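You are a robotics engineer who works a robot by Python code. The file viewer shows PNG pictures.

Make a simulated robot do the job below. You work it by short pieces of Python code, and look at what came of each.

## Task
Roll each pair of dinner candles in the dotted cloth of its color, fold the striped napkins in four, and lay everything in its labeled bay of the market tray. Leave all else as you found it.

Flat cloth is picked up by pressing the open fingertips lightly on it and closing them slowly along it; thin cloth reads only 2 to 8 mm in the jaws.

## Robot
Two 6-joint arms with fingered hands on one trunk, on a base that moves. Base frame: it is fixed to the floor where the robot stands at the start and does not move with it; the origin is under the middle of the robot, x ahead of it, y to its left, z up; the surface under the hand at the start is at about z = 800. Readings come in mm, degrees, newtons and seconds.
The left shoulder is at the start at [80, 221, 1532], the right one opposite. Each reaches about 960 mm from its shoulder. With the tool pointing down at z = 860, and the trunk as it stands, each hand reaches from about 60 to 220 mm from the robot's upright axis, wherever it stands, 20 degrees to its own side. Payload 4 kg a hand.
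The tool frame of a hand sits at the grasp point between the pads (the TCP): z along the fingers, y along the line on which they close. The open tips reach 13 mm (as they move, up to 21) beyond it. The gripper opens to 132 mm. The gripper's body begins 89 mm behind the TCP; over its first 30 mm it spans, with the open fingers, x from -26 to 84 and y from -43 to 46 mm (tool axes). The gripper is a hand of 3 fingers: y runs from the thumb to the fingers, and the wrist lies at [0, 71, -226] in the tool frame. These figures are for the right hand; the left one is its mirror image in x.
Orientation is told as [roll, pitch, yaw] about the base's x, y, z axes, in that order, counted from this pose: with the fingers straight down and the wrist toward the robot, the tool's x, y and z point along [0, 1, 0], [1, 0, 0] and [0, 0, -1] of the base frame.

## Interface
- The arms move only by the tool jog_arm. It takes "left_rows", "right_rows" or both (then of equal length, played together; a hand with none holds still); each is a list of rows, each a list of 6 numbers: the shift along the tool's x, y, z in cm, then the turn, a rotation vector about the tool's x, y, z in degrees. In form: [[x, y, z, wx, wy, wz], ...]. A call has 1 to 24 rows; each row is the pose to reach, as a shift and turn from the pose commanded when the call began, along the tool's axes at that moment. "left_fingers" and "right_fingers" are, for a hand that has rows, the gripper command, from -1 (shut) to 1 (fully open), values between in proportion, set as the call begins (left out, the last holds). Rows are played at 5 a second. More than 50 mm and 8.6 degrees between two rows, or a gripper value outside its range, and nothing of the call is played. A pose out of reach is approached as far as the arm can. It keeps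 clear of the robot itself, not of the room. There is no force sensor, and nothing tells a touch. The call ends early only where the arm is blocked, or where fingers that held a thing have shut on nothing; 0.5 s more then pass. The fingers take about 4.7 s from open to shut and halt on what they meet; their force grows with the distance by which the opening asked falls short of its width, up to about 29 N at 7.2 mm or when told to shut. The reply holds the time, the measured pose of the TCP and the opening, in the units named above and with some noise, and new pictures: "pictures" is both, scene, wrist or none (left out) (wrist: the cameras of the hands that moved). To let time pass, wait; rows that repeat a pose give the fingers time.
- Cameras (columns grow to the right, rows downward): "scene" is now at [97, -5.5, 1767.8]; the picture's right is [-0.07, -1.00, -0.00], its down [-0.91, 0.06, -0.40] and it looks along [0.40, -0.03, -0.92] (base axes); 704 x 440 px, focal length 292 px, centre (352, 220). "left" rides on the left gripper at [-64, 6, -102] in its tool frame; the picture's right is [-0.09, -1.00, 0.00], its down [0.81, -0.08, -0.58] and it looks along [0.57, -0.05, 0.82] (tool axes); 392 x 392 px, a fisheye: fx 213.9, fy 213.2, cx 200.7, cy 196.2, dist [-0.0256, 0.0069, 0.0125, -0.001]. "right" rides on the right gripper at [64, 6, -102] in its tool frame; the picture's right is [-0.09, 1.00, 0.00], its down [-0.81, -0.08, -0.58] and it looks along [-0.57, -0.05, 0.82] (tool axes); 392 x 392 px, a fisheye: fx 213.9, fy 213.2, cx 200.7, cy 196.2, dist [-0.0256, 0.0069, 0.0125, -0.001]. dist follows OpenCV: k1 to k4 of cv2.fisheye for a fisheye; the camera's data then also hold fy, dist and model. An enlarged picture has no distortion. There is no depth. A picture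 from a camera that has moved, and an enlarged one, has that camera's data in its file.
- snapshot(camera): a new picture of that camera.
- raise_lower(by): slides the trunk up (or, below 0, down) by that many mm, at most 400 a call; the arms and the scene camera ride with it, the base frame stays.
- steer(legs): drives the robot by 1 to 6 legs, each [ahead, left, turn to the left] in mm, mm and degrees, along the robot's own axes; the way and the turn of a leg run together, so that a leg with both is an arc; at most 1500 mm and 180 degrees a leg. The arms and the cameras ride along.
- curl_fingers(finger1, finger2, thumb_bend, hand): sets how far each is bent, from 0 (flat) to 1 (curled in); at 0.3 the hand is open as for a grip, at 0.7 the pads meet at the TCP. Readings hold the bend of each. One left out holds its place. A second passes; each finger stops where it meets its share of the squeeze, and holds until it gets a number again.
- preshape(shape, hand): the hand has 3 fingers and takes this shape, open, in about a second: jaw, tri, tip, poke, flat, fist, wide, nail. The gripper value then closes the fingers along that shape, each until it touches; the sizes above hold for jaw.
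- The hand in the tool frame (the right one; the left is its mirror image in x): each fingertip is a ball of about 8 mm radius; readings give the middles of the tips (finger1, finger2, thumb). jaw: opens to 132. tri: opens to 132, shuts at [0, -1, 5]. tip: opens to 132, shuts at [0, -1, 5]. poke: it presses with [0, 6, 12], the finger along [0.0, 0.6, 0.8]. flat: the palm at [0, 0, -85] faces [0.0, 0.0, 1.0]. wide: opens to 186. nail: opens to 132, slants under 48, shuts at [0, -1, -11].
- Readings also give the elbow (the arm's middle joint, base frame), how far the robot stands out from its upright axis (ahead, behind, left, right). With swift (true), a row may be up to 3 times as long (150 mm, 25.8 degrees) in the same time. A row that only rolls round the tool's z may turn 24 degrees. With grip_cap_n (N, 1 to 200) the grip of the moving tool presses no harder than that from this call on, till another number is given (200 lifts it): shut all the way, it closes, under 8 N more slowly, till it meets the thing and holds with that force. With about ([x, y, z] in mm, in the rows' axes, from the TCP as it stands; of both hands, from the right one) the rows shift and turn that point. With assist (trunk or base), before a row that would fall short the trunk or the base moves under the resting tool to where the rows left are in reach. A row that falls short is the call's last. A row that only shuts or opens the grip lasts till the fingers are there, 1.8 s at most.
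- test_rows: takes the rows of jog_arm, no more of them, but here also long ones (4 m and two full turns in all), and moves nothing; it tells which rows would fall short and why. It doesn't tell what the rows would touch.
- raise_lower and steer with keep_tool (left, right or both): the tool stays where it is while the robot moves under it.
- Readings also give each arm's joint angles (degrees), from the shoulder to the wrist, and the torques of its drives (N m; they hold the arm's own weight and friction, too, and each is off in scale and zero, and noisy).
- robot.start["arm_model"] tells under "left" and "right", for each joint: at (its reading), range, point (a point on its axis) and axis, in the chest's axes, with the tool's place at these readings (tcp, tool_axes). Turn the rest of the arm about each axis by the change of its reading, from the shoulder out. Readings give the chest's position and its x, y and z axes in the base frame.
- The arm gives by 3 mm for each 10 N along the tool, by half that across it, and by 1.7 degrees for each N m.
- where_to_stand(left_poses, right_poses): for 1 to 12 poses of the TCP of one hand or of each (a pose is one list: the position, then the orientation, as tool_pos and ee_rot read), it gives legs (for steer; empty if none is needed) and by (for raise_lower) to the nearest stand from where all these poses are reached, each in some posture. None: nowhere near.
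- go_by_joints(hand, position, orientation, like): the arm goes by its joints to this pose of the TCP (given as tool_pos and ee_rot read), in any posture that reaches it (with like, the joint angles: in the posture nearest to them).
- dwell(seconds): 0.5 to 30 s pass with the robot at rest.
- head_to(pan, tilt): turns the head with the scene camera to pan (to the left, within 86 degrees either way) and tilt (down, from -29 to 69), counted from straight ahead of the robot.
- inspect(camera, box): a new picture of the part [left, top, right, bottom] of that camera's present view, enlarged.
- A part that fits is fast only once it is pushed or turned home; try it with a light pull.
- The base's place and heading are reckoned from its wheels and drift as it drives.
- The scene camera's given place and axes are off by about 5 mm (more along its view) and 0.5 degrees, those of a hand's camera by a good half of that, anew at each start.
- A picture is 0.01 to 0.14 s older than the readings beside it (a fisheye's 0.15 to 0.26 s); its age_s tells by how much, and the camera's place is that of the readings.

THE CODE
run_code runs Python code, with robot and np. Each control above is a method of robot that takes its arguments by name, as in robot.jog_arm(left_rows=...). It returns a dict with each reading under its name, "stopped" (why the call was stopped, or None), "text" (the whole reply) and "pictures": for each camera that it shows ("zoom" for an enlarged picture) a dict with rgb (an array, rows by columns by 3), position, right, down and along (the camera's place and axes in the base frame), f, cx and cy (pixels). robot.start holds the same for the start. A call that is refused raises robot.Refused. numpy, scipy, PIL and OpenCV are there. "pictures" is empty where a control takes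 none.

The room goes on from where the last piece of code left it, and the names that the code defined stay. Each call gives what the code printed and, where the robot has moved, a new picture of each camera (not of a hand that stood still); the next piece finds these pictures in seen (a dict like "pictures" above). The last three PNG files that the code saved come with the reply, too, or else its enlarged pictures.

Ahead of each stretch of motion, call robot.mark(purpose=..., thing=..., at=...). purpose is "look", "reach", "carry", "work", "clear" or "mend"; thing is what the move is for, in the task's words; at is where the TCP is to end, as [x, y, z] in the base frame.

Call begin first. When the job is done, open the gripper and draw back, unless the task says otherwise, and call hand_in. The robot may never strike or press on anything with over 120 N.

Request:
begin()

```text
The code runs in /workdir/runs/start0.
clock: 0.0
left_tool_pos: [650.5, 86.0, 993.9]
left_ee_rot: [0.0, 0.1, 0.0]
left_gripper_width: 132.0
left_shape: jaw
left_bend: [0.3, 0.3, 0.3]
left_fingertips: [[-11.7, 74.3, 4.6], [11.5, 73.4, 4.9], [0.2, -74.8, 4.3]]
left_joint angles: [-11.9, 56.9, 0.0, 16.1, 8.2, -112.0, 12.2]
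left_joint torques: [0.72, 24.09, 0.81, 4.79, 0.02, -0.28, 0.0]
left_elbow: [408.0, 152.0, 1359.0]
right_tool_pos: [584.7, -350.2, 905.9]
right_ee_rot: [0.0, 0.0, 0.0]
right_gripper_width: 132.0
right_shape: jaw
right_bend: [0.3, 0.3, 0.3]
right_fingertips: [[11.6, 73.9, 4.8], [-11.8, 73.9, 5.4], [-0.4, -74.9, 4.4]]
right_joint angles: [12.7, 39.5, 0.0, 34.3, -8.8, -112.6, -13.2]
right_joint torques: [0.75, 20.67, -0.14, 4.4, -0.17, -0.95, 0.07]
right_elbow: [341.0, -280.0, 1266.0]
trunk travel left (down, up): [-784.0, 56.0]
robot x, y, heading: [-0.7, 3.4, 0.4]
stands out: [780.0, 290.0, 300.0, 400.0]
chest position: [5.8, -1.2, 1531.4]
chest axes: [[1.0, 0.0, -0.0038], [0.0, 1.0, 0.0008], [0.0038, -0.0008, 1.0]]
head pan, tilt: [-3.9, 66.3]
at 0 s; pictures: scene, right, left
```

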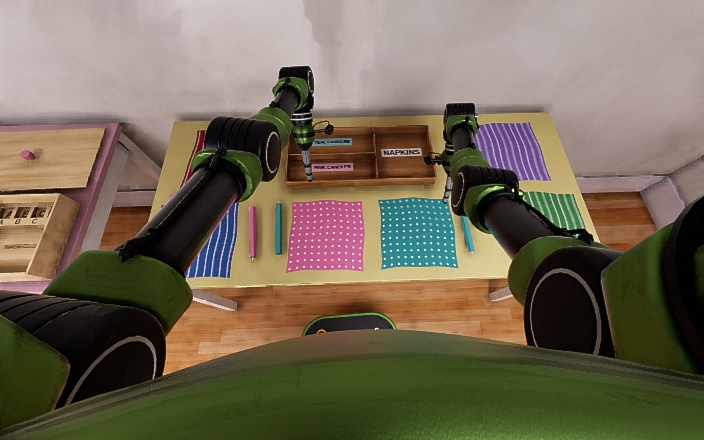

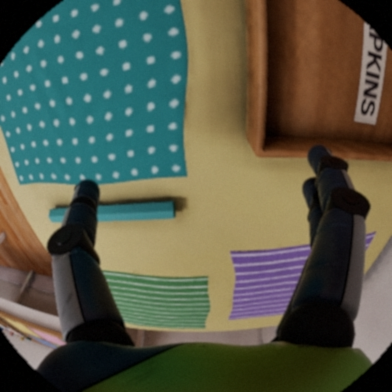

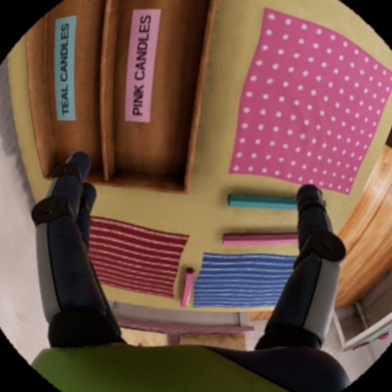

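```python
import json
from PIL import Image
print(robot.start.keys())
print(json.dumps(robot.start['arm_model'],default=lambda o: np.asarray(o).tolist()))
for k,v in robot.start['pictures'].items():
    print(k,{a:(b if a!='rgb' else b.shape) for a,b in v.items()})
r=robot.inspect(camera='scene',box=[140,90,380,300])
r=robot.inspect(camera='scene',box=[370,90,610,300])
print(r['text'])
print({a:(b if a!='rgb' else b.shape) for a,b in r['pictures']['zoom'].items()})
```

```text
dict_keys(['stopped', 'text', 'clock', 'left_tool_pos', 'left_ee_rot', 'left_gripper_width', 'left_shape', 'left_bend', 'left_fingertips', 'left_joint angles', 'left_joint torques', 'left_elbow', 'right_tool_pos', 'right_ee_rot', 'right_gripper_width', 'right_shape', 'right_bend', 'right_fingertips', 'right_joint angles', 'right_joint torques', 'right_elbow', 'trunk travel left (down, up)', 'robot x, y, heading', 'stands out', 'chest position', 'chest axes', 'head pan, tilt', 'pictures', 'arm_model'])
{"left": {"at": [-11.88, 56.89, 0.0, 16.08, 8.21, -112.01, 12.23], "range": [[-107.0, 107.0], [-66.0, 124.0], [0.0, 0.0], [2.0, 147.0], [-164.0, 164.0], [-115.0, 115.0], [-172.0, 172.0]], "point": [[73.8, 222.1, 103.9], [74.2, 222.0, 0.3], [166.6, 202.5, -60.8], [402.5, 152.9, -171.5], [494.3, 133.6, -239.4], [712.2, 87.8, -306.7], [667.5, 87.7, -360.6]], "axis": [[-0.0038, 0.0008, 1.0], [-0.2059, -0.9786, 0.0], [0.0, 0.0, 0.0], [-0.2059, -0.9786, 0.0], [-0.9368, 0.1971, 0.289], [-0.1634, -0.9771, 0.1366], [0.6379, 0.001, 0.7702]], "slides": [false, false, false, false, false, false, false], "tcp": [642.9, 87.5, -532.7], "tool_axes": [[0.0003, 1.0, -0.0015], [1.0, -0.0002, 0.0064], [0.0064, -0.0015, -1.0]]}, "right": {"at": [12.68, 39.5, 0.0, 34.26, -8.78, -112.63, -13.18], "range": [[-107.0, 107.0],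 [-66.0, 124.0], [0.0, 0.0], [2.0, 147.0], [-164.0, 164.0], [-115.0, 115.0], [-172.0, 172.0]], "point": [[73.8, -219.6, 104.2], [74.2, -219.7, 0.6], [144.3, -235.4, -85.9], [336.5, -278.6, -263.6], [428.9, -299.4, -330.3], [647.0, -348.5, -394.5], [602.3, -348.5, -448.4]], "axis": [[0.0038, -0.0008, -1.0], [-0.2195, -0.9756, -0.0001], [0.0, 0.0, 0.0], [-0.2195, -0.9756, -0.0001], [0.9377, -0.2109, -0.276], [-0.1758, -0.9734, 0.1466], [-0.6374, -0.001, -0.7705]], "slides": [false, false, false, false, false, false, false], "tcp": [577.8, -348.8, -620.6], "tool_axes": [[0.0002, 1.0, -0.0014], [1.0, -0.0002, 0.007], [0.007, -0.0014, -1.0]]}}
scene {'position': array([  97. ,   -5.5, 1767.8]), 'right': array([-6.860e-02, -9.976e-01, -5.000e-04]), 'down': array([-0.9148,  0.0631, -0.3988]), 'along': array([ 0.3979, -0.0269, -0.917 ]), 'f': 292.0, 'cx': 352.0, 'cy': 220.0, 'age_s': 0.036, 'rgb': (440, 704, 3)}
right {'position': array([ 591.2, -285.8, 1007.9]), 'right': array([ 9.957e-01, -9.330e-02, -5.000e-04]), 'down': array([-0.0761, -0.8149,  0.5746]), 'along': array([-0.054 , -0.5719, -0.8185]), 'f': 213.9, 'cx': 200.7, 'cy': 196.2, 'fy': 213.2, 'dist': array([-0.0256,  0.0069,  0.0125, -0.001 ]), 'model': 'fisheye', 'age_s': 0.224, 'rgb': (392, 392, 3)}
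left {'position': array([ 656.4,   21.1, 1094.5]), 'right': array([-0.9957, -0.0921,  0.001 ]), 'down': array([-0.0748,  0.8143,  0.5757]), 'along': array([-0.0537,  0.5731, -0.8176]), 'f': 213.9, 'cx': 200.7, 'cy': 196.2, 'fy': 213.2, 'dist': array([-0.0256,  0.0069,  0.0125, -0.001 ]), 'model': 'fisheye', 'age_s': 0.213, 'rgb': (392, 392, 3)}
2.10 times; it has an f, cx and cy of its own
{'position': array([  97. ,   -5.5, 1767.8]), 'right': array([-6.860e-02, -9.976e-01, -5.000e-04]), 'down': array([-0.9148,  0.0631, -0.3988]), 'along': array([ 0.3979, -0.0269, -0.917 ]), 'f': 611.8, 'cx': 62.9, 'cy': 272.4, 'age_s': 0.036, 'rgb': (440, 704, 3)}
at 0 s; pictures: 002_zoom.png, 003_zoom.png
```

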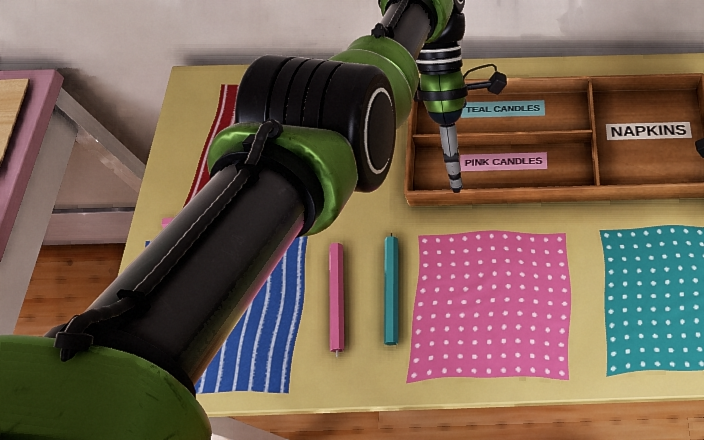

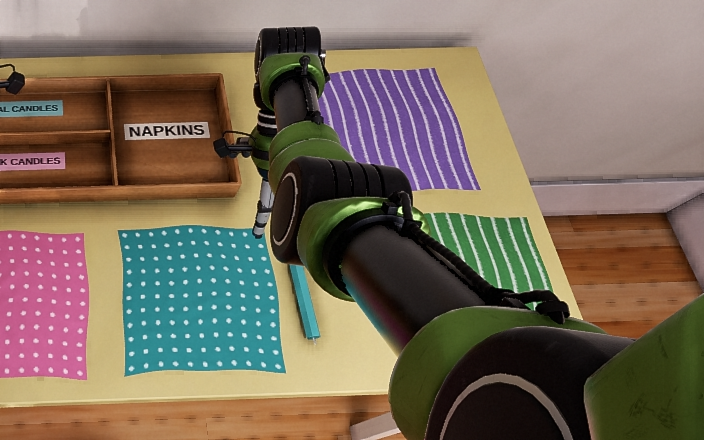

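```python
import cv2
from scipy.spatial.transform import Rotation as Rot
def proj(cam,P):
    P=np.asarray(P,float); d=P-cam['position']
    x=d@cam['right']; y=d@cam['down']; z=d@cam['along']
    if cam.get('model')=='fisheye':
        r=np.hypot(x,y)+1e-9; th=np.arctan2(r,z); k=cam['dist']
        td=th*(1+k[0]*th**2+k[1]*th**4+k[2]*th**6+k[3]*th**8)
        u=cam['cx']+cam['f']*td*x/r; v=cam['cy']+cam['fy']*td*y/r
        bad=th>1.3
    else:
        u=cam['cx']+cam['f']*x/z; v=cam['cy']+cam['f']*y/z; bad=z<=0
    u=np.where(bad,-1e4,u); v=np.where(bad,-1e4,v)
    return np.stack([u,v],-1)
def ray(cam,u,v):
    if cam.get('model')=='fisheye':
        a=(u-cam['cx'])/cam['f']; b=(v-cam['cy'])/cam['fy']; td=np.hypot(a,b)+1e-12; k=cam['dist']; th=td
        for _ in range(20): th=td/(1+k[0]*th**2+k[1]*th**4+k[2]*th**6+k[3]*th**8)
        d=np.sin(th)*(a/td*cam['right']+b/td*cam['down'])+np.cos(th)*cam['along']
    else:
        d=(u-cam['cx'])/cam['f']*cam['right']+(v-cam['cy'])/cam['f']*cam['down']+cam['along']
    return d/np.linalg.norm(d)
def onz(cam,u,v,z=800):
    d=ray(cam,u,v); return cam['position']+d*(z-cam['position'][2])/d[2]
def tri(obs):
    A=np.zeros((3,3)); b=np.zeros(3)
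    for cam,u,v in obs:
        d=ray(cam,u,v); M=np.eye(3)-np.outer(d,d); A+=M; b+=M@cam['position']
    p=np.linalg.solve(A,b)
    return p,[float(np.linalg.norm(np.cross(p-c['position'],ray(c,u,v)))) for c,u,v in obs]
def ortho(cam,x0,x1,y0,y1,z=800,s=1.0,name=None,grid=50,marks=()):
    # up = +x, left = +y
    H=int((x1-x0)*s); W=int((y1-y0)*s)
    X=x1-(np.arange(H)+.0)/s; Y=y1-(np.arange(W)+.0)/s
    P=np.stack(np.broadcast_arrays(X[:,None],Y[None,:],np.full((H,W),z)),-1)
    uv=proj(cam,P).astype(np.float32)
    im=cv2.remap(np.ascontiguousarray(cam['rgb']),uv[...,0],uv[...,1],cv2.INTER_CUBIC)
    if grid:
        ov=im.copy()
        for x in np.arange(np.ceil(x0/grid)*grid,x1,grid):
            r=int(round((x1-x)*s)); cv2.line(ov,(0,r),(W,r),(255,255,255),1)
        for y in np.arange(np.ceil(y0/grid)*grid,y1,grid):
            c=int(round((y1-y)*s)); cv2.line(ov,(c,0),(c,H),(255,255,255),1)
        im=cv2.addWeighted(im,.75,ov,.25,0)
        for x in np.arange(np.ceil(x0/grid)*grid,x1,grid):
            r=int(round((x1-x)*s)); cv2.putText(im,str(int(x)),(1,r-2),0,.38,(0,0,0),2);cv2.putText(im,str(int(x)),(1,r-2),0,.38,(255,255,255),1)
        for y in np.arange(np.ceil(y0/grid)*grid,y1,grid):
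            c=int(round((y1-y)*s)); cv2.putText(im,str(int(y)),(c+1,11),0,.38,(0,0,0),2);cv2.putText(im,str(int(y)),(c+1,11),0,.38,(255,255,255),1)
    for m in marks:
        cv2.drawMarker(im,(int(round((y1-m[1])*s)),int(round((x1-m[0])*s))),(255,255,0),cv2.MARKER_CROSS,10,1)
    if name: Image.fromarray(im).save(name)
    return im
S0=robot.start['pictures']
ortho(S0['scene'],300,980,-800,800,800,0.9,'o_scene.png')
ortho(S0['left'],300,980,-100,800,800,1.1,'o_left.png')
ortho(S0['right'],300,980,-800,0,800,1.1,'o_right.png');
```

```text
at 0 s; pictures: o_scene.png, o_left.png, o_right.png
```

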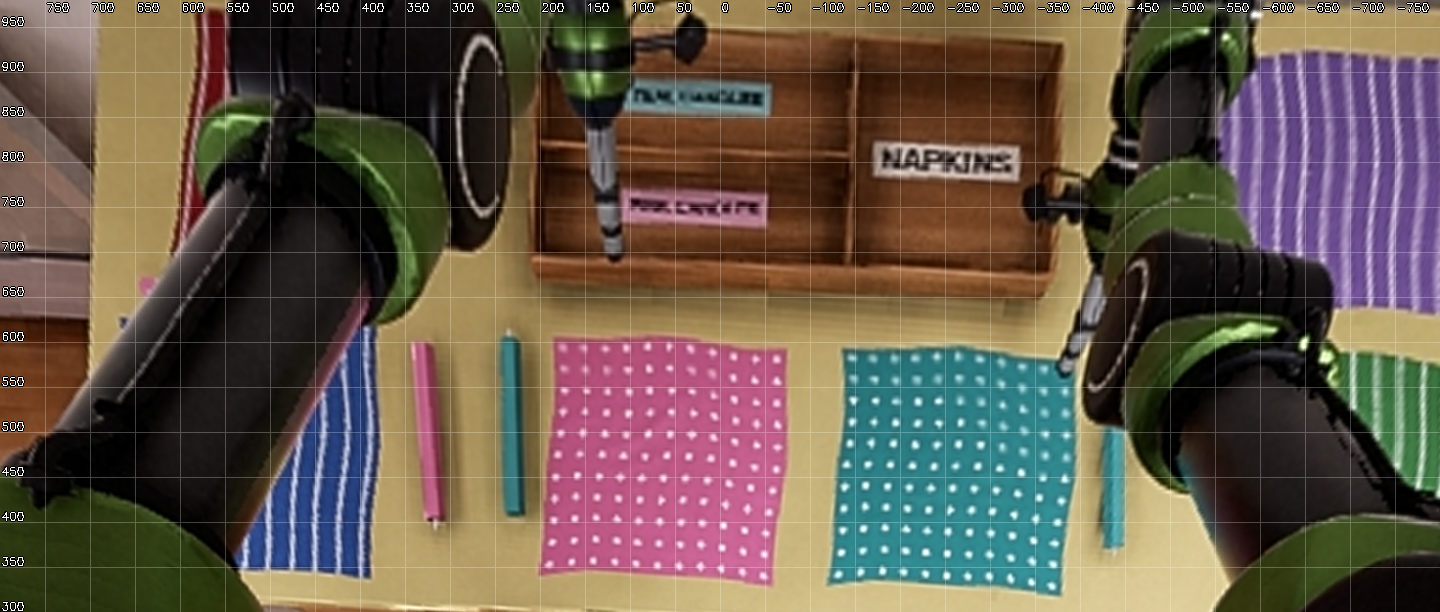

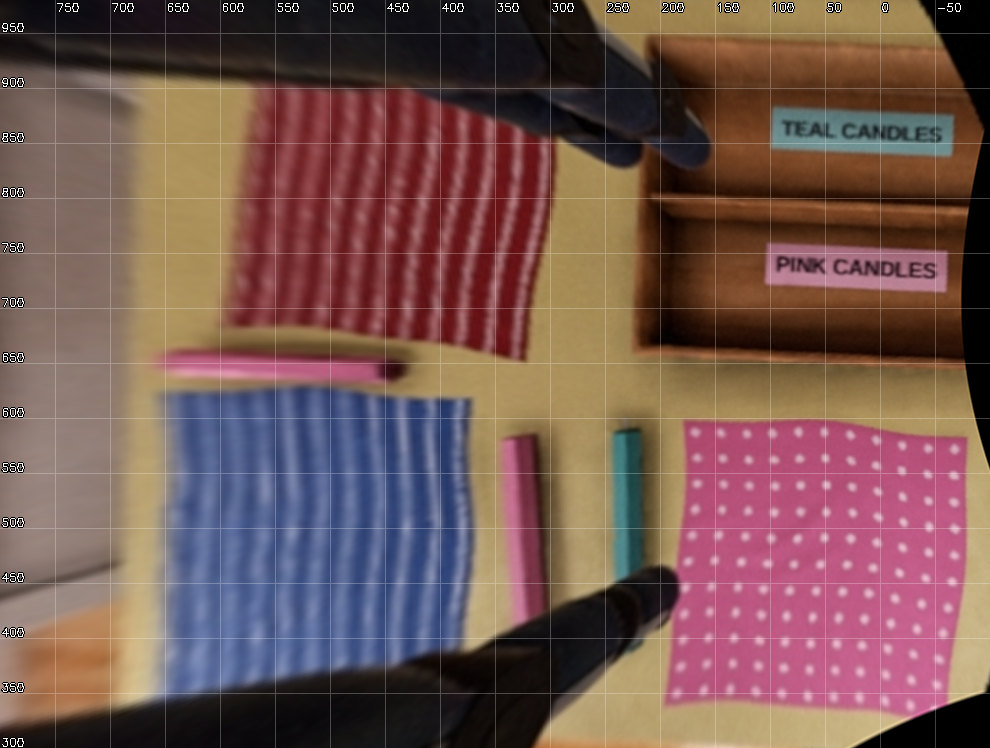

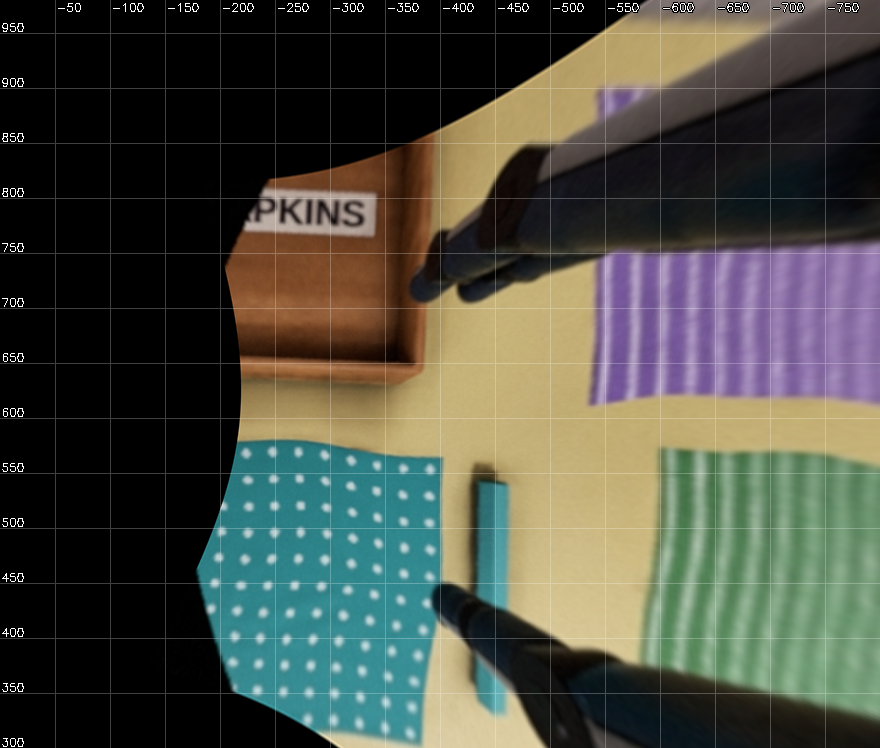

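```python
def zoom(cam,box,name=None):
    r=robot.inspect(camera=cam,box=[int(b) for b in box]); z=r['pictures']['zoom']
    if name: Image.fromarray(z['rgb']).save(name)
    return z
zl1=zoom('left',[170,170,310,310],'a.png')
zr1=zoom('right',[40,150,200,260],'b.png')
zs1=zoom('scene',[230,190,347,275],'c.png')
for z in (zl1,zr1,zs1): print({a:(b if a!='rgb' else b.shape) for a,b in z.items()})
```

```text
{'position': array([ 656.4,   21.1, 1094.5]), 'right': array([-0.9957, -0.0921,  0.001 ]), 'down': array([-0.0748,  0.8143,  0.5757]), 'along': array([-0.0537,  0.5731, -0.8176]), 'f': 487.1, 'cx': 79.3, 'cy': 66.4, 'age_s': 0.213, 'rgb': (392, 392, 3)}
{'position': array([ 591.2, -285.8, 1007.9]), 'right': array([ 9.957e-01, -9.330e-02, -5.000e-04]), 'down': array([-0.0761, -0.8149,  0.5746]), 'along': array([-0.054 , -0.5719, -0.8185]), 'f': 397.1, 'cx': 393.0, 'cy': 173.0, 'age_s': 0.224, 'rgb': (392, 392, 3)}
{'position': array([  97. ,   -5.5, 1767.8]), 'right': array([-6.860e-02, -9.976e-01, -5.000e-04]), 'down': array([-0.9148,  0.0631, -0.3988]), 'along': array([ 0.3979, -0.0269, -0.917 ]), 'f': 1511.5, 'cx': 680.7, 'cy': 155.3, 'age_s': 0.036, 'rgb': (440, 704, 3)}
at 0 s; pictures: a.png, b.png, c.png
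```

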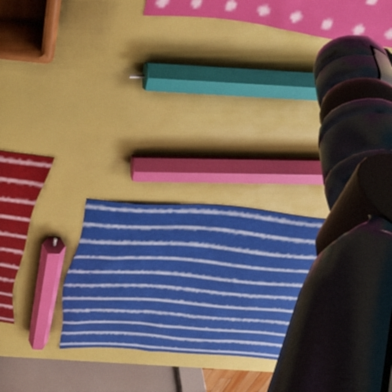

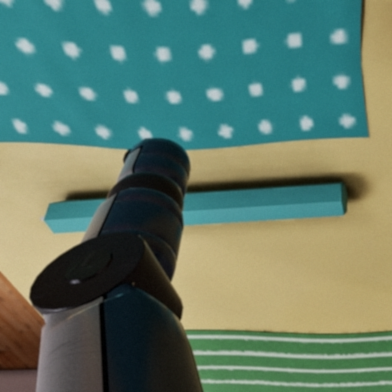

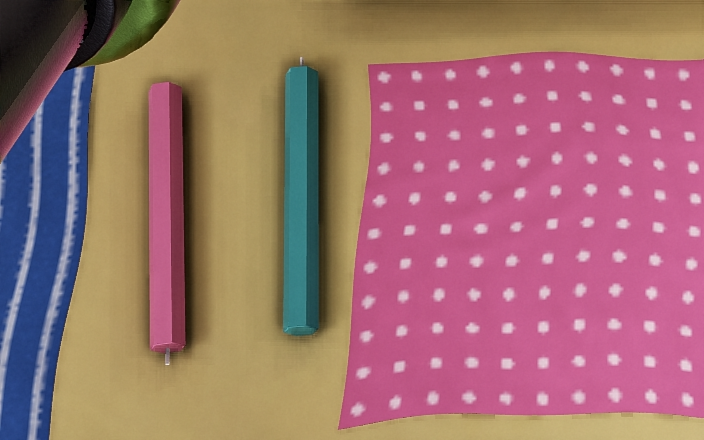

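```python
from scipy import ndimage as ndi
from scipy.spatial import cKDTree
from scipy.optimize import least_squares
def dots(cam,reg,z=800,s=2.0):
    x0,x1,y0,y1=reg
    im=ortho(cam,x0,x1,y0,y1,z,s,None,0).astype(float)
    g=im.min(2); g=ndi.gaussian_filter(g,2)
    th=g-ndi.grey_opening(g,size=(31,31))
    m=th>35
    lab,n=ndi.label(m); out=[]
    for i in range(1,n+1):
        a=(lab==i); A=a.sum()/s/s
        if 20<A<130:
            r,c=ndi.center_of_mass(th*a); 
            rr,cc=np.nonzero(a)
            if np.ptp(rr)/s<16 and np.ptp(cc)/s<16: out.append([x1-r/s,y1-c/s,z])
    return np.array(out)
zp=zoom('scene',[265,190,385,280]); zt=zoom('scene',[365,190,485,280])
PR=(330,610,-75,210); TR=(300,600,-400,-105)
dsp=dots(zp,PR); dst=dots(zt,TR); dl=dots(S0['left'],PR); dr=dots(S0['right'],TR)
print(len(dsp),len(dst),len(dl),len(dr))
import matplotlib; matplotlib.use('Agg'); import matplotlib.pyplot as plt
plt.figure(figsize=(12,6))
for d,c in ((dsp,'r'),(dst,'r'),(dl,'b'),(dr,'g')): plt.plot(-d[:,1],d[:,0],c+'.')
plt.axis('equal'); plt.grid(); plt.savefig('a.png')
```

```text
121 120 122 89
Traceback (most recent call last):
  File "code4", line 22, in <module>
    import matplotlib; matplotlib.use('Agg'); import matplotlib.pyplot as plt
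    ^^^^^^^^^^^^^^^^^
ModuleNotFoundError: No module named 'matplotlib'
at 0 s; pictures: 007_zoom.png, 008_zoom.png
```

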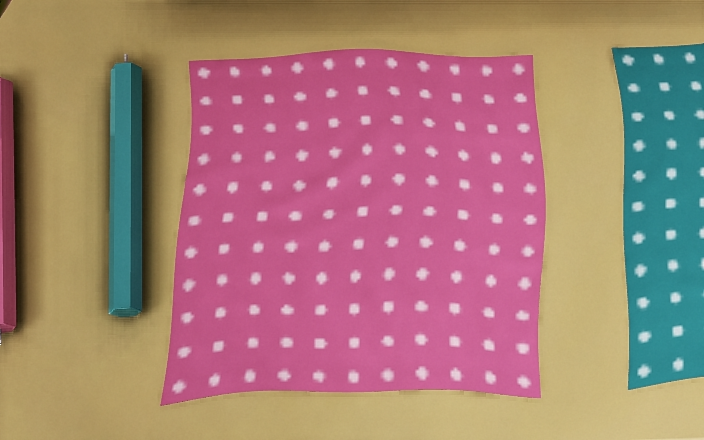

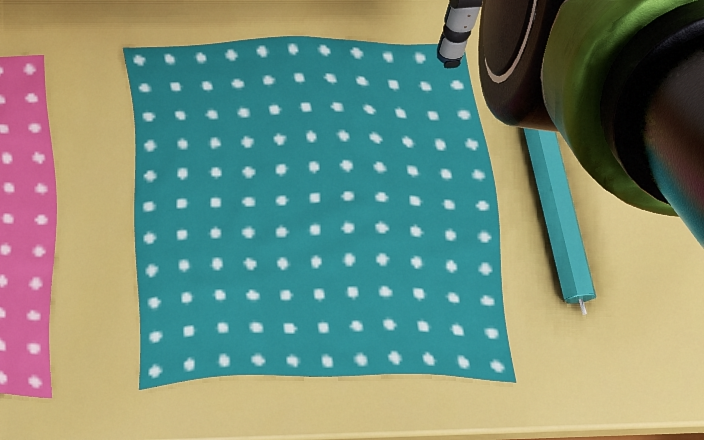

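```python
def match(a,b,g):
    sh=np.array(g,float)
    for _ in range(5):
        d,i=cKDTree(a[:,:2]).query(b[:,:2]+sh); ok=d<9
        sh=np.median(a[i[ok],:2]-b[ok,:2],0)
    return i[ok],np.nonzero(ok)[0],sh
print(dsp.mean(0),dl.mean(0),dst.mean(0))
i1,j1,sh1=match(dsp,dl,[7,0]); i2,j2,sh2=match(dst,dr,[18,10])
print(len(i1),sh1,len(i2),sh2)
def rays(cam,P): d=P-cam['position']; return d/np.linalg.norm(d,axis=1)[:,None]
def hit(pos,d,p,z):
    d=Rot.from_rotvec(np.radians(p[3:6])).apply(d); pos=pos+p[:3]
    return (pos+d*((z-pos[2])/d[:,2])[:,None])[:,:2]
sc=S0['scene']
def res(p):
    z=p[18]
    a=hit(sc['position'],rays(sc,dsp[i1]),p[:6],z)-hit(S0['left']['position'],rays(S0['left'],dl[j1]),p[6:12],z)
    b=hit(sc['position'],rays(sc,dst[i2]),p[:6],z)-hit(S0['right']['position'],rays(S0['right'],dr[j2]),p[12:18],z)
    pr=np.r_[p[:3]/5,p[3:6]/.5,p[6:9]/2.5,p[9:12]/.3,p[12:15]/2.5,p[15:18]/.3,(z-800)/15]
    return np.r_[a.ravel()/1.0,b.ravel()/1.0,pr]
o=least_squares(res,np.r_[np.zeros(18),800],loss='soft_l1')
np.set_printoptions(precision=2,suppress=True,linewidth=150)
print(o.x[:6],o.x[6:12],o.x[12:18],o.x[18]); print(np.std(o.fun[:-19]))
print(np.sqrt(np.diag(np.linalg.inv(o.jac.T@o.jac))))
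```

```text
[469.22035974  59.70076516 800.        ] [464.09227563  57.8153629  800.        ] [ 457.06610683 -260.08393259  800.        ]
120 [4.7840454  3.46336114] 88 [13.15762114  4.50661869]
[-2.95 -0.12 -0.69  0.01  0.27 -0.56] [-0.99 -1.16  1.36  0.11  0.15 -0.  ] [ 1.98  1.2  -1.12  0.15  0.13  0.04] 799.841665897919
0.22812437119636084
[4.3  3.5  4.27 0.17 0.17 0.2  2.21 2.16 2.02 0.12 0.12 0.2  2.27 2.23 2.16 0.16 0.14 0.2  2.83]
at 0 s; pictures: none, as the robot has not moved
```

```python
CAL={}
for nm,p in (('scene',o.x[:6]),('left',o.x[6:12]),('right',o.x[12:18])):
    c=S0[nm]; A=np.c_[c['right'],c['down'],c['along']]
    CAL[nm]=(A.T@p[:3],A.T@np.radians(p[3:6]))
def fix(cam,nm):
    c=dict(cam); A=np.c_[c['right'],c['down'],c['along']]
    t,w=CAL[nm]; c['position']=c['position']+A@t; B=A@Rot.from_rotvec(w).as_matrix()
    c['right'],c['down'],c['along']=B[:,0],B[:,1],B[:,2]; return c
R0=np.array([[0,1,0],[1,0,0],[0,0,-1]],float).T
def rpy2R(r): return Rot.from_euler('xyz',r,degrees=True).as_matrix()@R0
def R2rpy(R): return Rot.from_matrix(R@R0.T).as_euler('xyz',degrees=True)
AM=robot.start['arm_model']
JI=[0,1,3,4,5,6]
def _rot(a,t):
    K=np.array([[0,-a[2],a[1]],[a[2],0,-a[0]],[-a[1],a[0],0]]); return np.eye(3)+np.sin(t)*K+(1-np.cos(t))*K@K
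AMn={h:{k:np.array(v,float) for k,v in AM[h].items()} for h in AM}
def fk(h,q,jac=False):
    m=AMn[h]; R=np.eye(3); t=np.zeros(3); ax=[];pt=[]
    for i,j in enumerate(JI):
        a=m['axis'][j]/np.linalg.norm(m['axis'][j]); p=m['point'][j]
        ax.append(R@a); pt.append(R@p+t)
        Rj=_rot(a,np.radians(q[i]-m['at'][j])); t=R@(p-Rj@p)+t; R=R@Rj
    P=R@m['tcp']+t; T=R@m['tool_axes'].T
    if jac:
        J=np.array([np.r_[np.cross(a,P-p),a*300] for a,p in zip(ax,pt)]).T
        return P,T,J,pt
    return P,T
def ik(h,P,T,q0,it=60):
    m=AMn[h]; lo=m['range'][JI,0]; hi=m['range'][JI,1]; q=np.array(q0,float)
    for _ in range(it):
        p,t,J,_=fk(h,q,True); e=np.r_[P-p,Rot.from_matrix(T@t.T).as_rotvec()*300]
        if np.linalg.norm(e)<.3: break
        dq=np.degrees(J.T@np.linalg.solve(J@J.T+np.eye(6)*25,e)); dq*=min(1,25/np.abs(dq).max())
        q=np.clip(q+dq,lo,hi)
    return q,np.linalg.norm(e)
def ikall(h,P,T):
    # analytic-like: several seeds, no limits on wrist wrap
    out=[]; s=1 if h=='left' else -1
    for q0 in ([0,40,40,0,-90,0],[0,40,40,0,-40,150],[0,40,40,0,-40,-150],[0,30,60,60,-70,90],[0,30,60,-60,-70,-90],[0,30,60,60,-70,-90],[0,30,60,-60,-70,90],[0,30,60,150,70,0],[0,30,60,-150,70,0],[0,30,60,0,40,0]):
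        q,e=ik(h,P,T,q0)
        if e<1 and not any(np.abs(q-x).max()<3 for x in out): out.append(q)
    return out
def chest(rd):
    return np.array(rd['chest position']),np.array(rd['chest axes']).T
cp,cA=chest(robot.start)
for h in ('left','right'):
    q=np.array(robot.start[h+'_joint angles'])[JI]; P,T=fk(h,q); print(cA@P+cp,R2rpy(cA@T))
    _,_,_,pt=fk(h,q,True); print(np.array(pt), T.T@(pt[4]-P), T.T@(pt[5]-P))
for dz in (0,-100,-200,-300):
  print('trunk',dz)
  for x in (350,450,550,650,800):
    row=[]
    for yaw in (0,-45,-90,-135,180,135,90,45):
        s=ikall('left',np.array([x,200,810-1531-dz]),rpy2R([0,0,yaw]))
        row.append(f"{yaw}:{len(s)}" + (f"({s[0][3]:.0f},{s[0][4]:.0f},{s[0][5]:.0f})" if s else ''))
    print(x,' '.join(row))
```

```text
[646.89  86.47 996.5 ] [-0.06 -0.19 -0.06]
[[  73.8   222.1   103.9 ]
 [  74.2   222.      0.3 ]
 [ 402.51  152.78 -171.44]
 [ 494.33  133.44 -239.29]
 [ 712.25   87.56 -306.48]
 [ 667.59   87.48 -360.41]] [  -0.02   70.75 -225.56] [  -0.05   25.7  -171.94]
[ 581.54 -349.81  908.47] [-0.05 -0.25 -0.01]
[[  73.8  -219.6   104.2 ]
 [  74.2  -219.7     0.6 ]
 [ 336.48 -278.69 -263.6 ]
 [ 428.92 -299.53 -330.23]
 [ 647.04 -348.72 -394.28]
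 [ 602.4  -348.74 -448.23]] [  -0.     70.78 -225.62] [   0.06   25.71 -172.03]
trunk 0
350 0:0 -45:2(-22,-110,-34) -90:2(-38,-91,-67) -135:2(-41,-61,-101) 180:1(-7,-34,-169) 135:2(39,-54,110) 90:2(39,-85,73) 45:2(26,-107,41)
450 0:1(2,-112,3) -45:2(-23,-106,-35) -90:2(-39,-87,-70) -135:2(-39,-59,-107) 180:0 135:2(37,-54,114) 90:2(40,-84,75) 45:2(26,-104,41)
550 0:0 -45:0 -90:2(-40,-80,-67) -135:2(-40,-54,-107) 180:0 135:2(38,-51,112) 90:2(41,-77,71) 45:0
650 0:0 -45:0 -90:0 -135:0 180:0 135:0 90:0 45:0
800 0:0 -45:0 -90:0 -135:0 180:0 135:0 90:0 45:0
trunk -100
350 0:0 -45:0 -90:2(-39,-104,-77) -135:2(-37,-73,-112) 180:1(-5,-49,-172) 135:2(33,-67,121) 90:2(40,-98,84) 45:0
450 0:0 -45:0 -90:2(-39,-101,-81) -135:2(-35,-72,-118) 180:0 135:2(32,-68,125) 90:2(40,-97,86) 45:0
550 0:0 -45:0 -90:2(-39,-96,-81) -135:2(-34,-69,-119) 180:0 135:2(32,-66,125) 90:2(40,-93,85) 45:2(28,-114,47)
650 0:0 -45:0 -90:2(-40,-84,-73) -135:2(-35,-62,-117) 180:0 135:2(33,-60,121) 90:2(40,-83,77) 45:0
800 0:0 -45:0 -90:0 -135:0 180:0 135:0 90:0 45:0
trunk -200
350 0:0 -45:0 -90:0 -135:2(-35,-87,-122) 180:0 135:2(31,-81,130) 90:2(43,-111,95) 45:0
450 0:0 -45:0 -90:2(-43,-114,-92) -135:2(-33,-86,-127) 180:0 135:2(30,-83,133) 90:2(42,-110,97) 45:0
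550 0:0 -45:0 -90:2(-42,-109,-92) -135:2(-32,-83,-129) 180:0 135:2(29,-81,134) 90:2(42,-106,96) 45:0
650 0:0 -45:0 -90:2(-40,-100,-87) -135:2(-32,-77,-127) 180:0 135:2(30,-75,131) 90:2(40,-98,90) 45:0
800 0:0 -45:0 -90:0 -135:0 180:0 135:0 90:0 45:0
trunk -300
350 0:0 -45:0 -90:0 -135:2(-36,-103,-133) 180:0 135:2(31,-98,140) 90:0 45:0
450 0:0 -45:0 -90:0 -135:2(-34,-101,-137) 180:0 135:2(30,-98,142) 90:0 45:0
550 0:0 -45:0 -90:0 -135:2(-32,-97,-137) 180:0 135:2(29,-95,141) 90:0 45:0
650 0:0 -45:0 -90:2(-43,-112,-97) -135:2(-31,-90,-135) 180:0 135:2(29,-88,138) 90:2(43,-109,101) 45:0
800 0:0 -45:0 -90:0 -135:2(-33,-68,-123) 180:0 135:2(31,-67,127) 90:0 45:0
at 0 s; pictures: none, as the robot has not moved
```

```python
def Z(cam,box,name=None): return fix(zoom(cam,box,name),cam)
def zoomat(camname,base,P,half,name=None):
    # enlarge around base-frame points P
    uv=proj(base,np.array(P,float)); c=(uv.min(0)+uv.max(0))/2; h=np.maximum((uv.max(0)-uv.min(0))/2+2,half)
    H,W=base['rgb'].shape[:2]
    box=[max(0,c[0]-h[0]),max(0,c[1]-h[1]),min(W,c[0]+h[0]),min(H,c[1]+h[1])]
    return Z(camname,box,name)
sc=fix(S0['scene'],'scene'); lc=fix(S0['left'],'left'); rc=fix(S0['right'],'right')
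a=ortho(fix(zs1,'scene'),370,630,190,370,820,3,None,20)
b=ortho(fix(zt,'scene'),330,590,-500,-380,820,3,None,20)
c=ortho(fix(zr1,'right'),330,590,-500,-380,820,3,None,20)
Image.fromarray(np.hstack([a,b,c])).save('a.png')
zl2=zoomat('left',lc,[[640,430,810],[640,660,810]],33)
Image.fromarray(zl2['rgb']).resize((784,784),Image.LANCZOS).save('b.png')
ortho(zl2,580,700,400,680,820,4,'c.png',20);
```

```text
at 0 s; pictures: a.png, b.png, c.png
```

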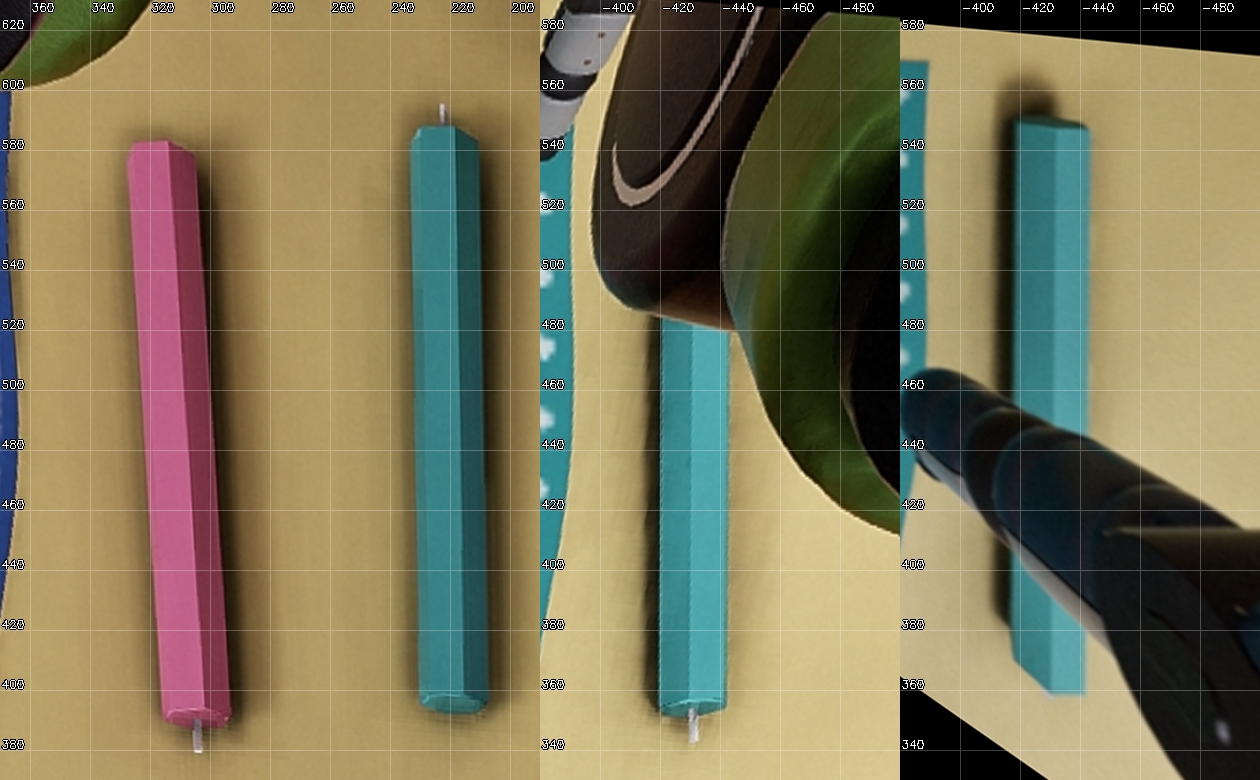

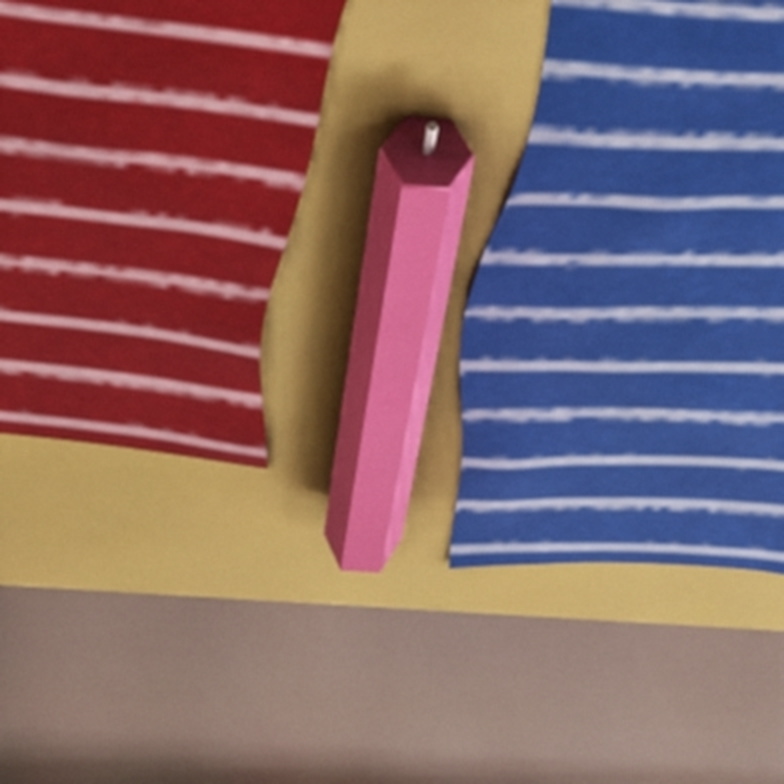

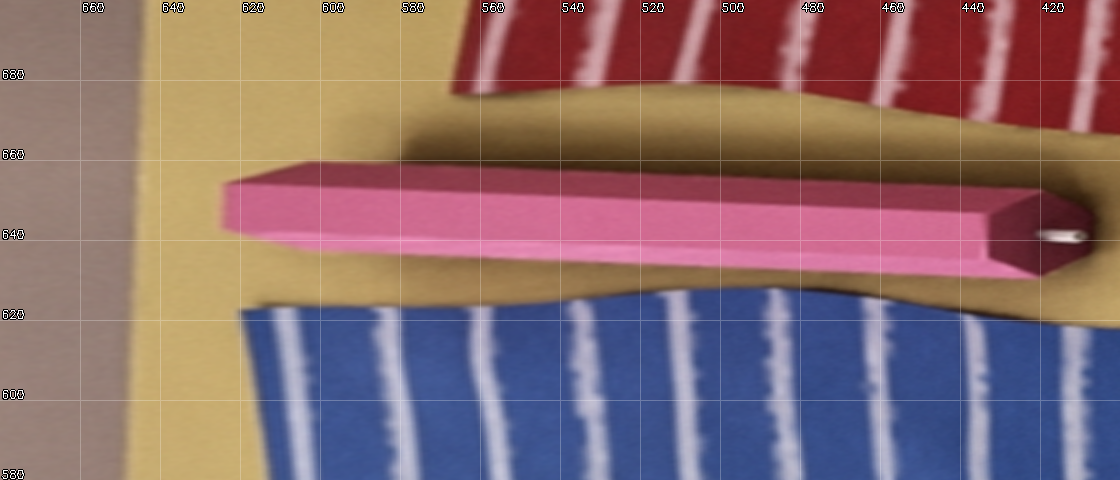

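```python
a=ortho(fix(zp,'scene'),300,620,-90,220,800,2,None,20)
b=ortho(fix(zt,'scene'),300,620,-410,-100,800,2,None,20)
Image.fromarray(np.hstack([a,b])).save('a.png')
ztr=Z('scene',[275,115,445,200],'b.png')
ztl=Z('left',[20,60,220,260],'c.png')
```

```text
at 0 s; pictures: a.png, b.png, c.png
```

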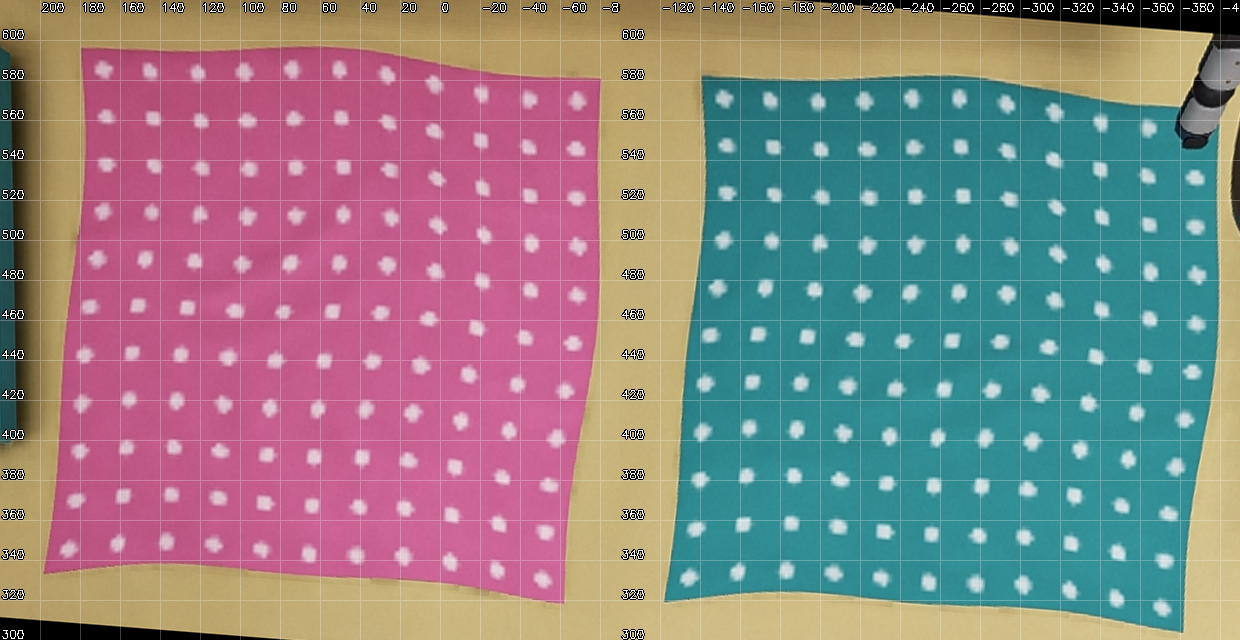

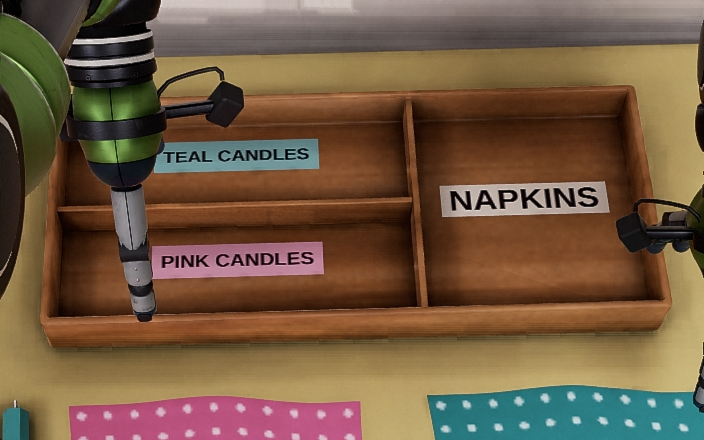

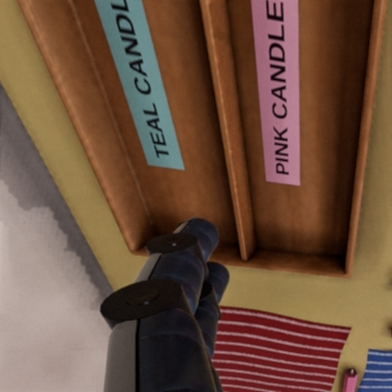

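```python
print('front-left top',tri([(ztr,44,319),(ztl,350,275)]))
print('divider left top',tri([(ztr,59,208),(ztl,246,260)]))
print('pink label near-right..',tri([(ztr,321,241),(ztr,321,241.01),(lc,133,9)]))
for z in (840,845,850):
    print(z,[onz(ztr,u,v,z)[:2] for u,v in ((41,320),(672,303),(634,87),(408,98),(423,307),(411,200),(59,208))])
print('bottom front',onz(ztr,52,347,800),onz(ztr,662,329,800))
print('floor back',onz(ztr,417,120,806),onz(ztr,624,116,806))
ztr2=Z('right',[230,60,350,180],'a.png')
def reach(h,P,rpy,dz,bx=0,by=0):
    s=ikall(h,np.array(P,float)-np.array([5.8+bx-4,-1.2+by,1531.4+dz+2.5]),rpy2R(rpy))
    s=[q for q in s if abs(q[3])<100]
    return ' | '.join(str(np.round(q).astype(int))+f' ez{fk(h,q,True)[3][2][2]+1531+dz:.0f}' for q in s)
for dz in (-100,-150,-200):
    print('dz',dz)
    for h,P,y in (('left',(488,314,815),93.6),('left',(405,63,815),176.4),('left',(645,528,815),177.8),('left',(645,528,815),-177.8),('left',(645,528,900),177.8),('left',(494,223,815),91),('left',(400,-257,815),176.4),('right',(453,-436,815),-90),('right',(400,-257,815),176.4),('left',(575,120,815),176.4),('right',(565,-15,815),176.4),('left',(560,-200,815),176.4),('right',(550,-335,815),176.4)):
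        print(h,P,y,reach(h,P,[0,0,y],dz))
```

```text
front-left top (array([657.05, 190.9 , 848.06]), [1.5557247659282762, 1.5557247659281006])
divider left top (array([774.6 , 179.6 , 848.06]), [0.27508764951101056, 0.2750876495109373])
pink label near-right.. (array([747.14, -58.93, 809.06]), [0.4081236630673969, 0.41425732347441024, 0.822351936339773])
840 [array([662.46, 196.51]), array([ 635.82, -363.05]), array([ 878.71, -373.28]), array([ 882.61, -153.53]), array([ 649.15, -141.72]), array([ 764.18, -143.54]), array([780.88, 181.37])]
845 [array([659.4 , 195.42]), array([ 632.9 , -361.12]), array([ 874.47, -371.3 ]), array([ 878.35, -152.73]), array([ 646.15, -140.99]), array([ 760.57, -142.79]), array([777.18, 180.36])]
850 [array([656.33, 194.33]), array([ 629.98, -359.19]), array([ 870.24, -369.32]), array([ 874.1 , -151.94]), array([ 643.16, -140.26]), array([ 756.95, -142.05]), array([773.47, 179.35])]
bottom front [657.65 194.88 800.  ] [ 632.52 -363.95  800.  ]
floor back [ 883.53 -164.9   806.  ] [ 872.28 -370.29  806.  ]
dz -100
left (488, 314, 815) 93.6 [  22    9   82   39 -103   77] ez1067
left (405, 63, 815) 176.4 [ -31  -13  105  -20  -58 -148] ez1057
left (645, 528, 815) 177.8 [ 32  39  35  31 -44 129] ez1166
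left (645, 528, 815) -177.8 [ 32  38  37  28 -43 136] ez1161
left (645, 528, 900) 177.8 [ 32  34  58  24 -60 140] ez1143
left (494, 223, 815) 91 [ 10   6  86  40 -97  84] ez1063
left (400, -257, 815) 176.4 [ -62   26   57  -37  -65 -111] ez1112
right (453, -436, 815) -90 [  37   14   75   34 -113   60] ez1078
right (400, -257, 815) 176.4 
left (575, 120, 815) 176.4 [ -13    9   82   -7  -52 -168] ez1067
right (565, -15, 815) 176.4 [ -27   14   76  -23  -56 -143] ez1076
left (560, -200, 815) 176.4 [ -45   39   35  -35  -48 -121] ez1165
right (550, -335, 815) 176.4 [ 15   5  87   9 -53 165] ez1062
dz -150
left (488, 314, 815) 93.6 [  22    9   91   40 -109   82] ez1017
left (405, 63, 815) 176.4 [ -31  -12  114  -19  -66 -151] ez1007
left (645, 528, 815) 177.8 [ 32  35  51  26 -55 137] ez1097
left (645, 528, 815) -177.8 [ 32  35  52  23 -53 142] ez1094
left (645, 528, 900) 177.8 [ 32  34  67  23 -68 144] ez1094
left (494, 223, 815) 91 [  10    6   94   41 -104   90] ez1013
left (400, -257, 815) 176.4 [ -62   25   68  -35  -73 -117] ez1058
right (453, -436, 815) -90 
right (400, -257, 815) 176.4 
left (575, 120, 815) 176.4 [ -13    9   91   -7  -60 -170] ez1017
right (565, -15, 815) 176.4 [ -27   13   85  -21  -64 -146] ez1026
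left (560, -200, 815) 176.4 [ -45   35   51  -30  -58 -129] ez1097
right (550, -335, 815) 176.4 [ 15   5  95   8 -61 167] ez1012
dz -200
left (488, 314, 815) 93.6 
left (405, 63, 815) 176.4 [ -31  -11  121  -18  -74 -154] ez956
left (645, 528, 815) 177.8 [ 32  34  61  24 -63 141] ez1043
left (645, 528, 815) -177.8 [ 32  34  62  21 -61 146] ez1041
left (645, 528, 900) 177.8 [ 32  36  73  22 -75 147] ez1050
left (494, 223, 815) 91 [  10    7  101   42 -110   96] ez965
left (400, -257, 815) 176.4 [ -62   25   76  -34  -80 -122] ez1008
right (453, -436, 815) -90 
right (400, -257, 815) 176.4 
left (575, 120, 815) 176.4 [ -13   10   98   -6  -68 -171] ez968
right (565, -15, 815) 176.4 [ -27   14   92  -20  -72 -149] ez978
left (560, -200, 815) 176.4 [ -45   34   61  -28  -66 -134] ez1043
right (550, -335, 815) 176.4 [ 15   7 102   8 -70 168] ez964
at 0 s; pictures: a.png
```

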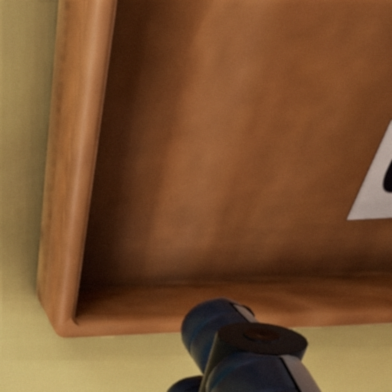

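```python
RD=dict(robot.start)
CMD={}
def meas(h): return (np.array(RD[h+'_tool_pos'],float),rpy2R(RD[h+'_ee_rot']))
def sync(hs=('left','right')):
    for h in hs: CMD[h]=meas(h)
sync()
def pose(x,y,z,yaw=0,pitch=0,roll=0):
    # yaw about z first, then tilts about the base's y (pitch) and x (roll)
    return (np.array([x,y,z],float),Rot.from_euler('zyx',[yaw,pitch,roll],degrees=True).as_matrix()@R0)
def ang(A,B): return np.degrees(np.linalg.norm(Rot.from_matrix(A.T@B).as_rotvec()))
def lerp(a,b,t): return (a[0]+(b[0]-a[0])*t,a[1]@Rot.from_rotvec(Rot.from_matrix(a[1].T@b[1]).as_rotvec()*t).as_matrix())
def tochest(p):
    cp,cA=chest(RD); return cA.T@(p[0]-cp),cA.T@p[1]
def fromchest(P,T):
    cp,cA=chest(RD); return cA@P+cp,cA@T
def qnow(h): return np.array(RD[h+'_joint angles'],float)[JI]
def qof(h,p,q0=None):
    q,e=ik(h,*tochest(p),qnow(h) if q0 is None else q0,100); return q,e
def jdense(h,a,b,qa=None,seed=None,n=60):
    qa,ea=qof(h,a,qa); qb,eb=qof(h,b,qa if seed is None else seed)
    assert ea<3 and eb<3,(ea,eb,qa,qb)
    out=[fromchest(*fk(h,qa+(qb-qa)*t)) for t in np.linspace(0,1,n)]
    out=[(p,Rot.from_matrix(R).as_matrix()) for p,R in out]
    out[0]=a; out[-1]=b
    return out
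def dense(ws,n=20,blend=0):
    out=[ws[0]]
    for a,b in zip(ws[:-1],ws[1:]):
        m=max(2,int(max(np.linalg.norm(b[0]-a[0])/2,ang(a[1],b[1])/1)))
        out+=[lerp(a,b,t) for t in np.linspace(0,1,m+1)[1:]]
    if blend:
        P=np.array([p[0] for p in out]); k=min(int(blend/2*3)+1,len(P)-1)
        E=np.vstack([2*P[0]-P[k:0:-1],P,2*P[-1]-P[-2:-k-2:-1]])
        E=ndi.gaussian_filter1d(E,blend/2,axis=0,mode='nearest')[k:k+len(P)]
        out=[(E[i],out[i][1]) for i in range(len(P))]; out[0]=ws[0]; out[-1]=ws[-1]
    return out
def cost(d,v,w): return np.r_[0,np.cumsum([max(np.linalg.norm(b[0]-a[0])/v,ang(a[1],b[1])/w,1e-6) for a,b in zip(d[:-1],d[1:])])]
def timed(d,v=42,w=8.2,n=None,ease=(1.0,2.0)):
    c=cost(d,v,w); T=c[-1]
    if n is None: n=max(2,int(np.ceil(T+(ease[0]+ease[1])/2)))
    t=np.linspace(0,n,400); sp=np.minimum(1,np.minimum((t+1e-3)/max(ease[0],1e-3),(n-t+1e-3)/max(ease[1],1e-3)))
    s=np.r_[0,np.cumsum((sp[1:]+sp[:-1])/2)]; s=s/s[-1]*T
    out=[]
    for k in range(1,n+1):
        x=np.interp(np.interp(k,t,s),c,np.arange(len(d))); i=min(int(x),len(d)-2); out.append(lerp(d[i],d[i+1],x-i))
    return out
def line(h,ws,v=42,w=8.2,blend=0,n=None,ease=(1.0,2.0)): return timed(dense([CMD[h]]+list(ws),blend=blend),v,w,n,ease)
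def rows(h,ps):
    P,R=CMD[h]; return [list(map(float,np.r_[R.T@(p-P)/10,np.degrees(Rot.from_matrix(R.T@T).as_rotvec())])) for p,T in ps]
def chk(h,ps,show=True,q=None):
    q=qnow(h) if q is None else q; Q=[];E=[]
    for p in ps:
        q,e=qof(h,p,q); Q.append(q); E.append(e)
    Q=np.array(Q)
    if show: print(h,len(ps),'rows; ik err',round(max(E),1),'qmin',Q.min(0).round(),'qmax',Q.max(0).round(),'zmin',round(min(p[0][2] for p in ps)))
    return max(E),Q
def g(w): return float(np.clip(w/66-1,-1,1))
def upd(r):
    RD.update({k:v for k,v in r.items() if k not in('pictures',)})
def show(hs=('left','right')):
    for h in hs:
        print(h,RD[h+'_tool_pos'],RD[h+'_ee_rot'],'w',RD[h+'_gripper_width'],'err',(meas(h)[0]-CMD[h][0]).round(1),'tips',RD[h+'_fingertips'],'q',qnow(h).round(),'tq',RD[h+'_joint torques'])
    print('t',RD['clock'],'chest',RD['chest position'],'stopped',RD['stopped'])
def play(L=None,R=None,lw=None,rw=None,quiet=False,**kw):
    n=max(len(L or []),len(R or [])); D={}
    if L: D['left']=list(L)+[L[-1]]*(n-len(L))
    if R: D['right']=list(R)+[R[-1]]*(n-len(R))
    k=int(np.ceil(n/24)); cuts=np.linspace(0,n,k+1).round().astype(int)
    for i0,i1 in zip(cuts[:-1],cuts[1:]):
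        a=dict(kw)
        for h,w in (('left',lw),('right',rw)):
            if h in D:
                a[h+'_rows']=rows(h,D[h][i0:i1])
                if w is not None and i0==0: a[h+'_fingers']=g(w)
        r=robot.jog_arm(**a); upd(r)
        for h in D: CMD[h]=D[h][i1-1]
        if r['stopped']:
            print('STOPPED',r['text']); sync(list(D)); raise RuntimeError('stopped')
    if not quiet: show(list(D))
    return r
def test(L=None,R=None):
    a={}
    n=max(len(L or []),len(R or []))
    for h,ps in (('left',L),('right',R)):
        if ps:
            ps=list(ps)+[ps[-1]]*(n-len(ps)); idx=np.unique(np.linspace(0,n-1,min(n,24)).round().astype(int)); a[h+'_rows']=rows(h,[ps[i] for i in idx])
    print(robot.test_rows(**a)['text'])
def snap(nm): return fix(robot.snapshot(camera=nm)['pictures'][nm],nm)
def mark(purpose,thing,at): robot.mark(purpose=purpose,thing=thing,at=[float(x) for x in at])
Lg=pose(644.7,528.5,990,177.8); Rg=pose(440,-190,1020,140)
dL=jdense('left',CMD['left'],Lg,seed=[32,35,55,25,-60,140]); dR=jdense('right',CMD['right'],Rg,seed=[0,10,80,-30,-70,-120])
L=timed(dL,45,8.5,ease=(.6,1)); R=timed(dR,45,8.5,n=len(L))
chk('left',L); chk('right',R)
print(np.array([np.r_[p[0],q[0]] for p,q in zip(L,R)]).round())
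test(L,R)
```

```text
Traceback (most recent call last):
  File "code10", line 91, in <module>
    dL=jdense('left',CMD['left'],Lg,seed=[32,35,55,25,-60,140]); dR=jdense('right',CMD['right'],Rg,seed=[0,10,80,-30,-70,-120])
  File "code10", line 21, in jdense
    assert ea<3 and eb<3,(ea,eb,qa,qb)
           ^^^^^^^^^^^^^
AssertionError: (np.float64(5.630493837776496), np.float64(0.001704025190012812), array([ -11.87,   55.79,   18.33,    8.21, -113.34,   12.38]), array([ 32.15,  33.84,  58.21,  24.81, -59.81, 139.28]))
at 0 s; pictures: none, as the robot has not moved
```

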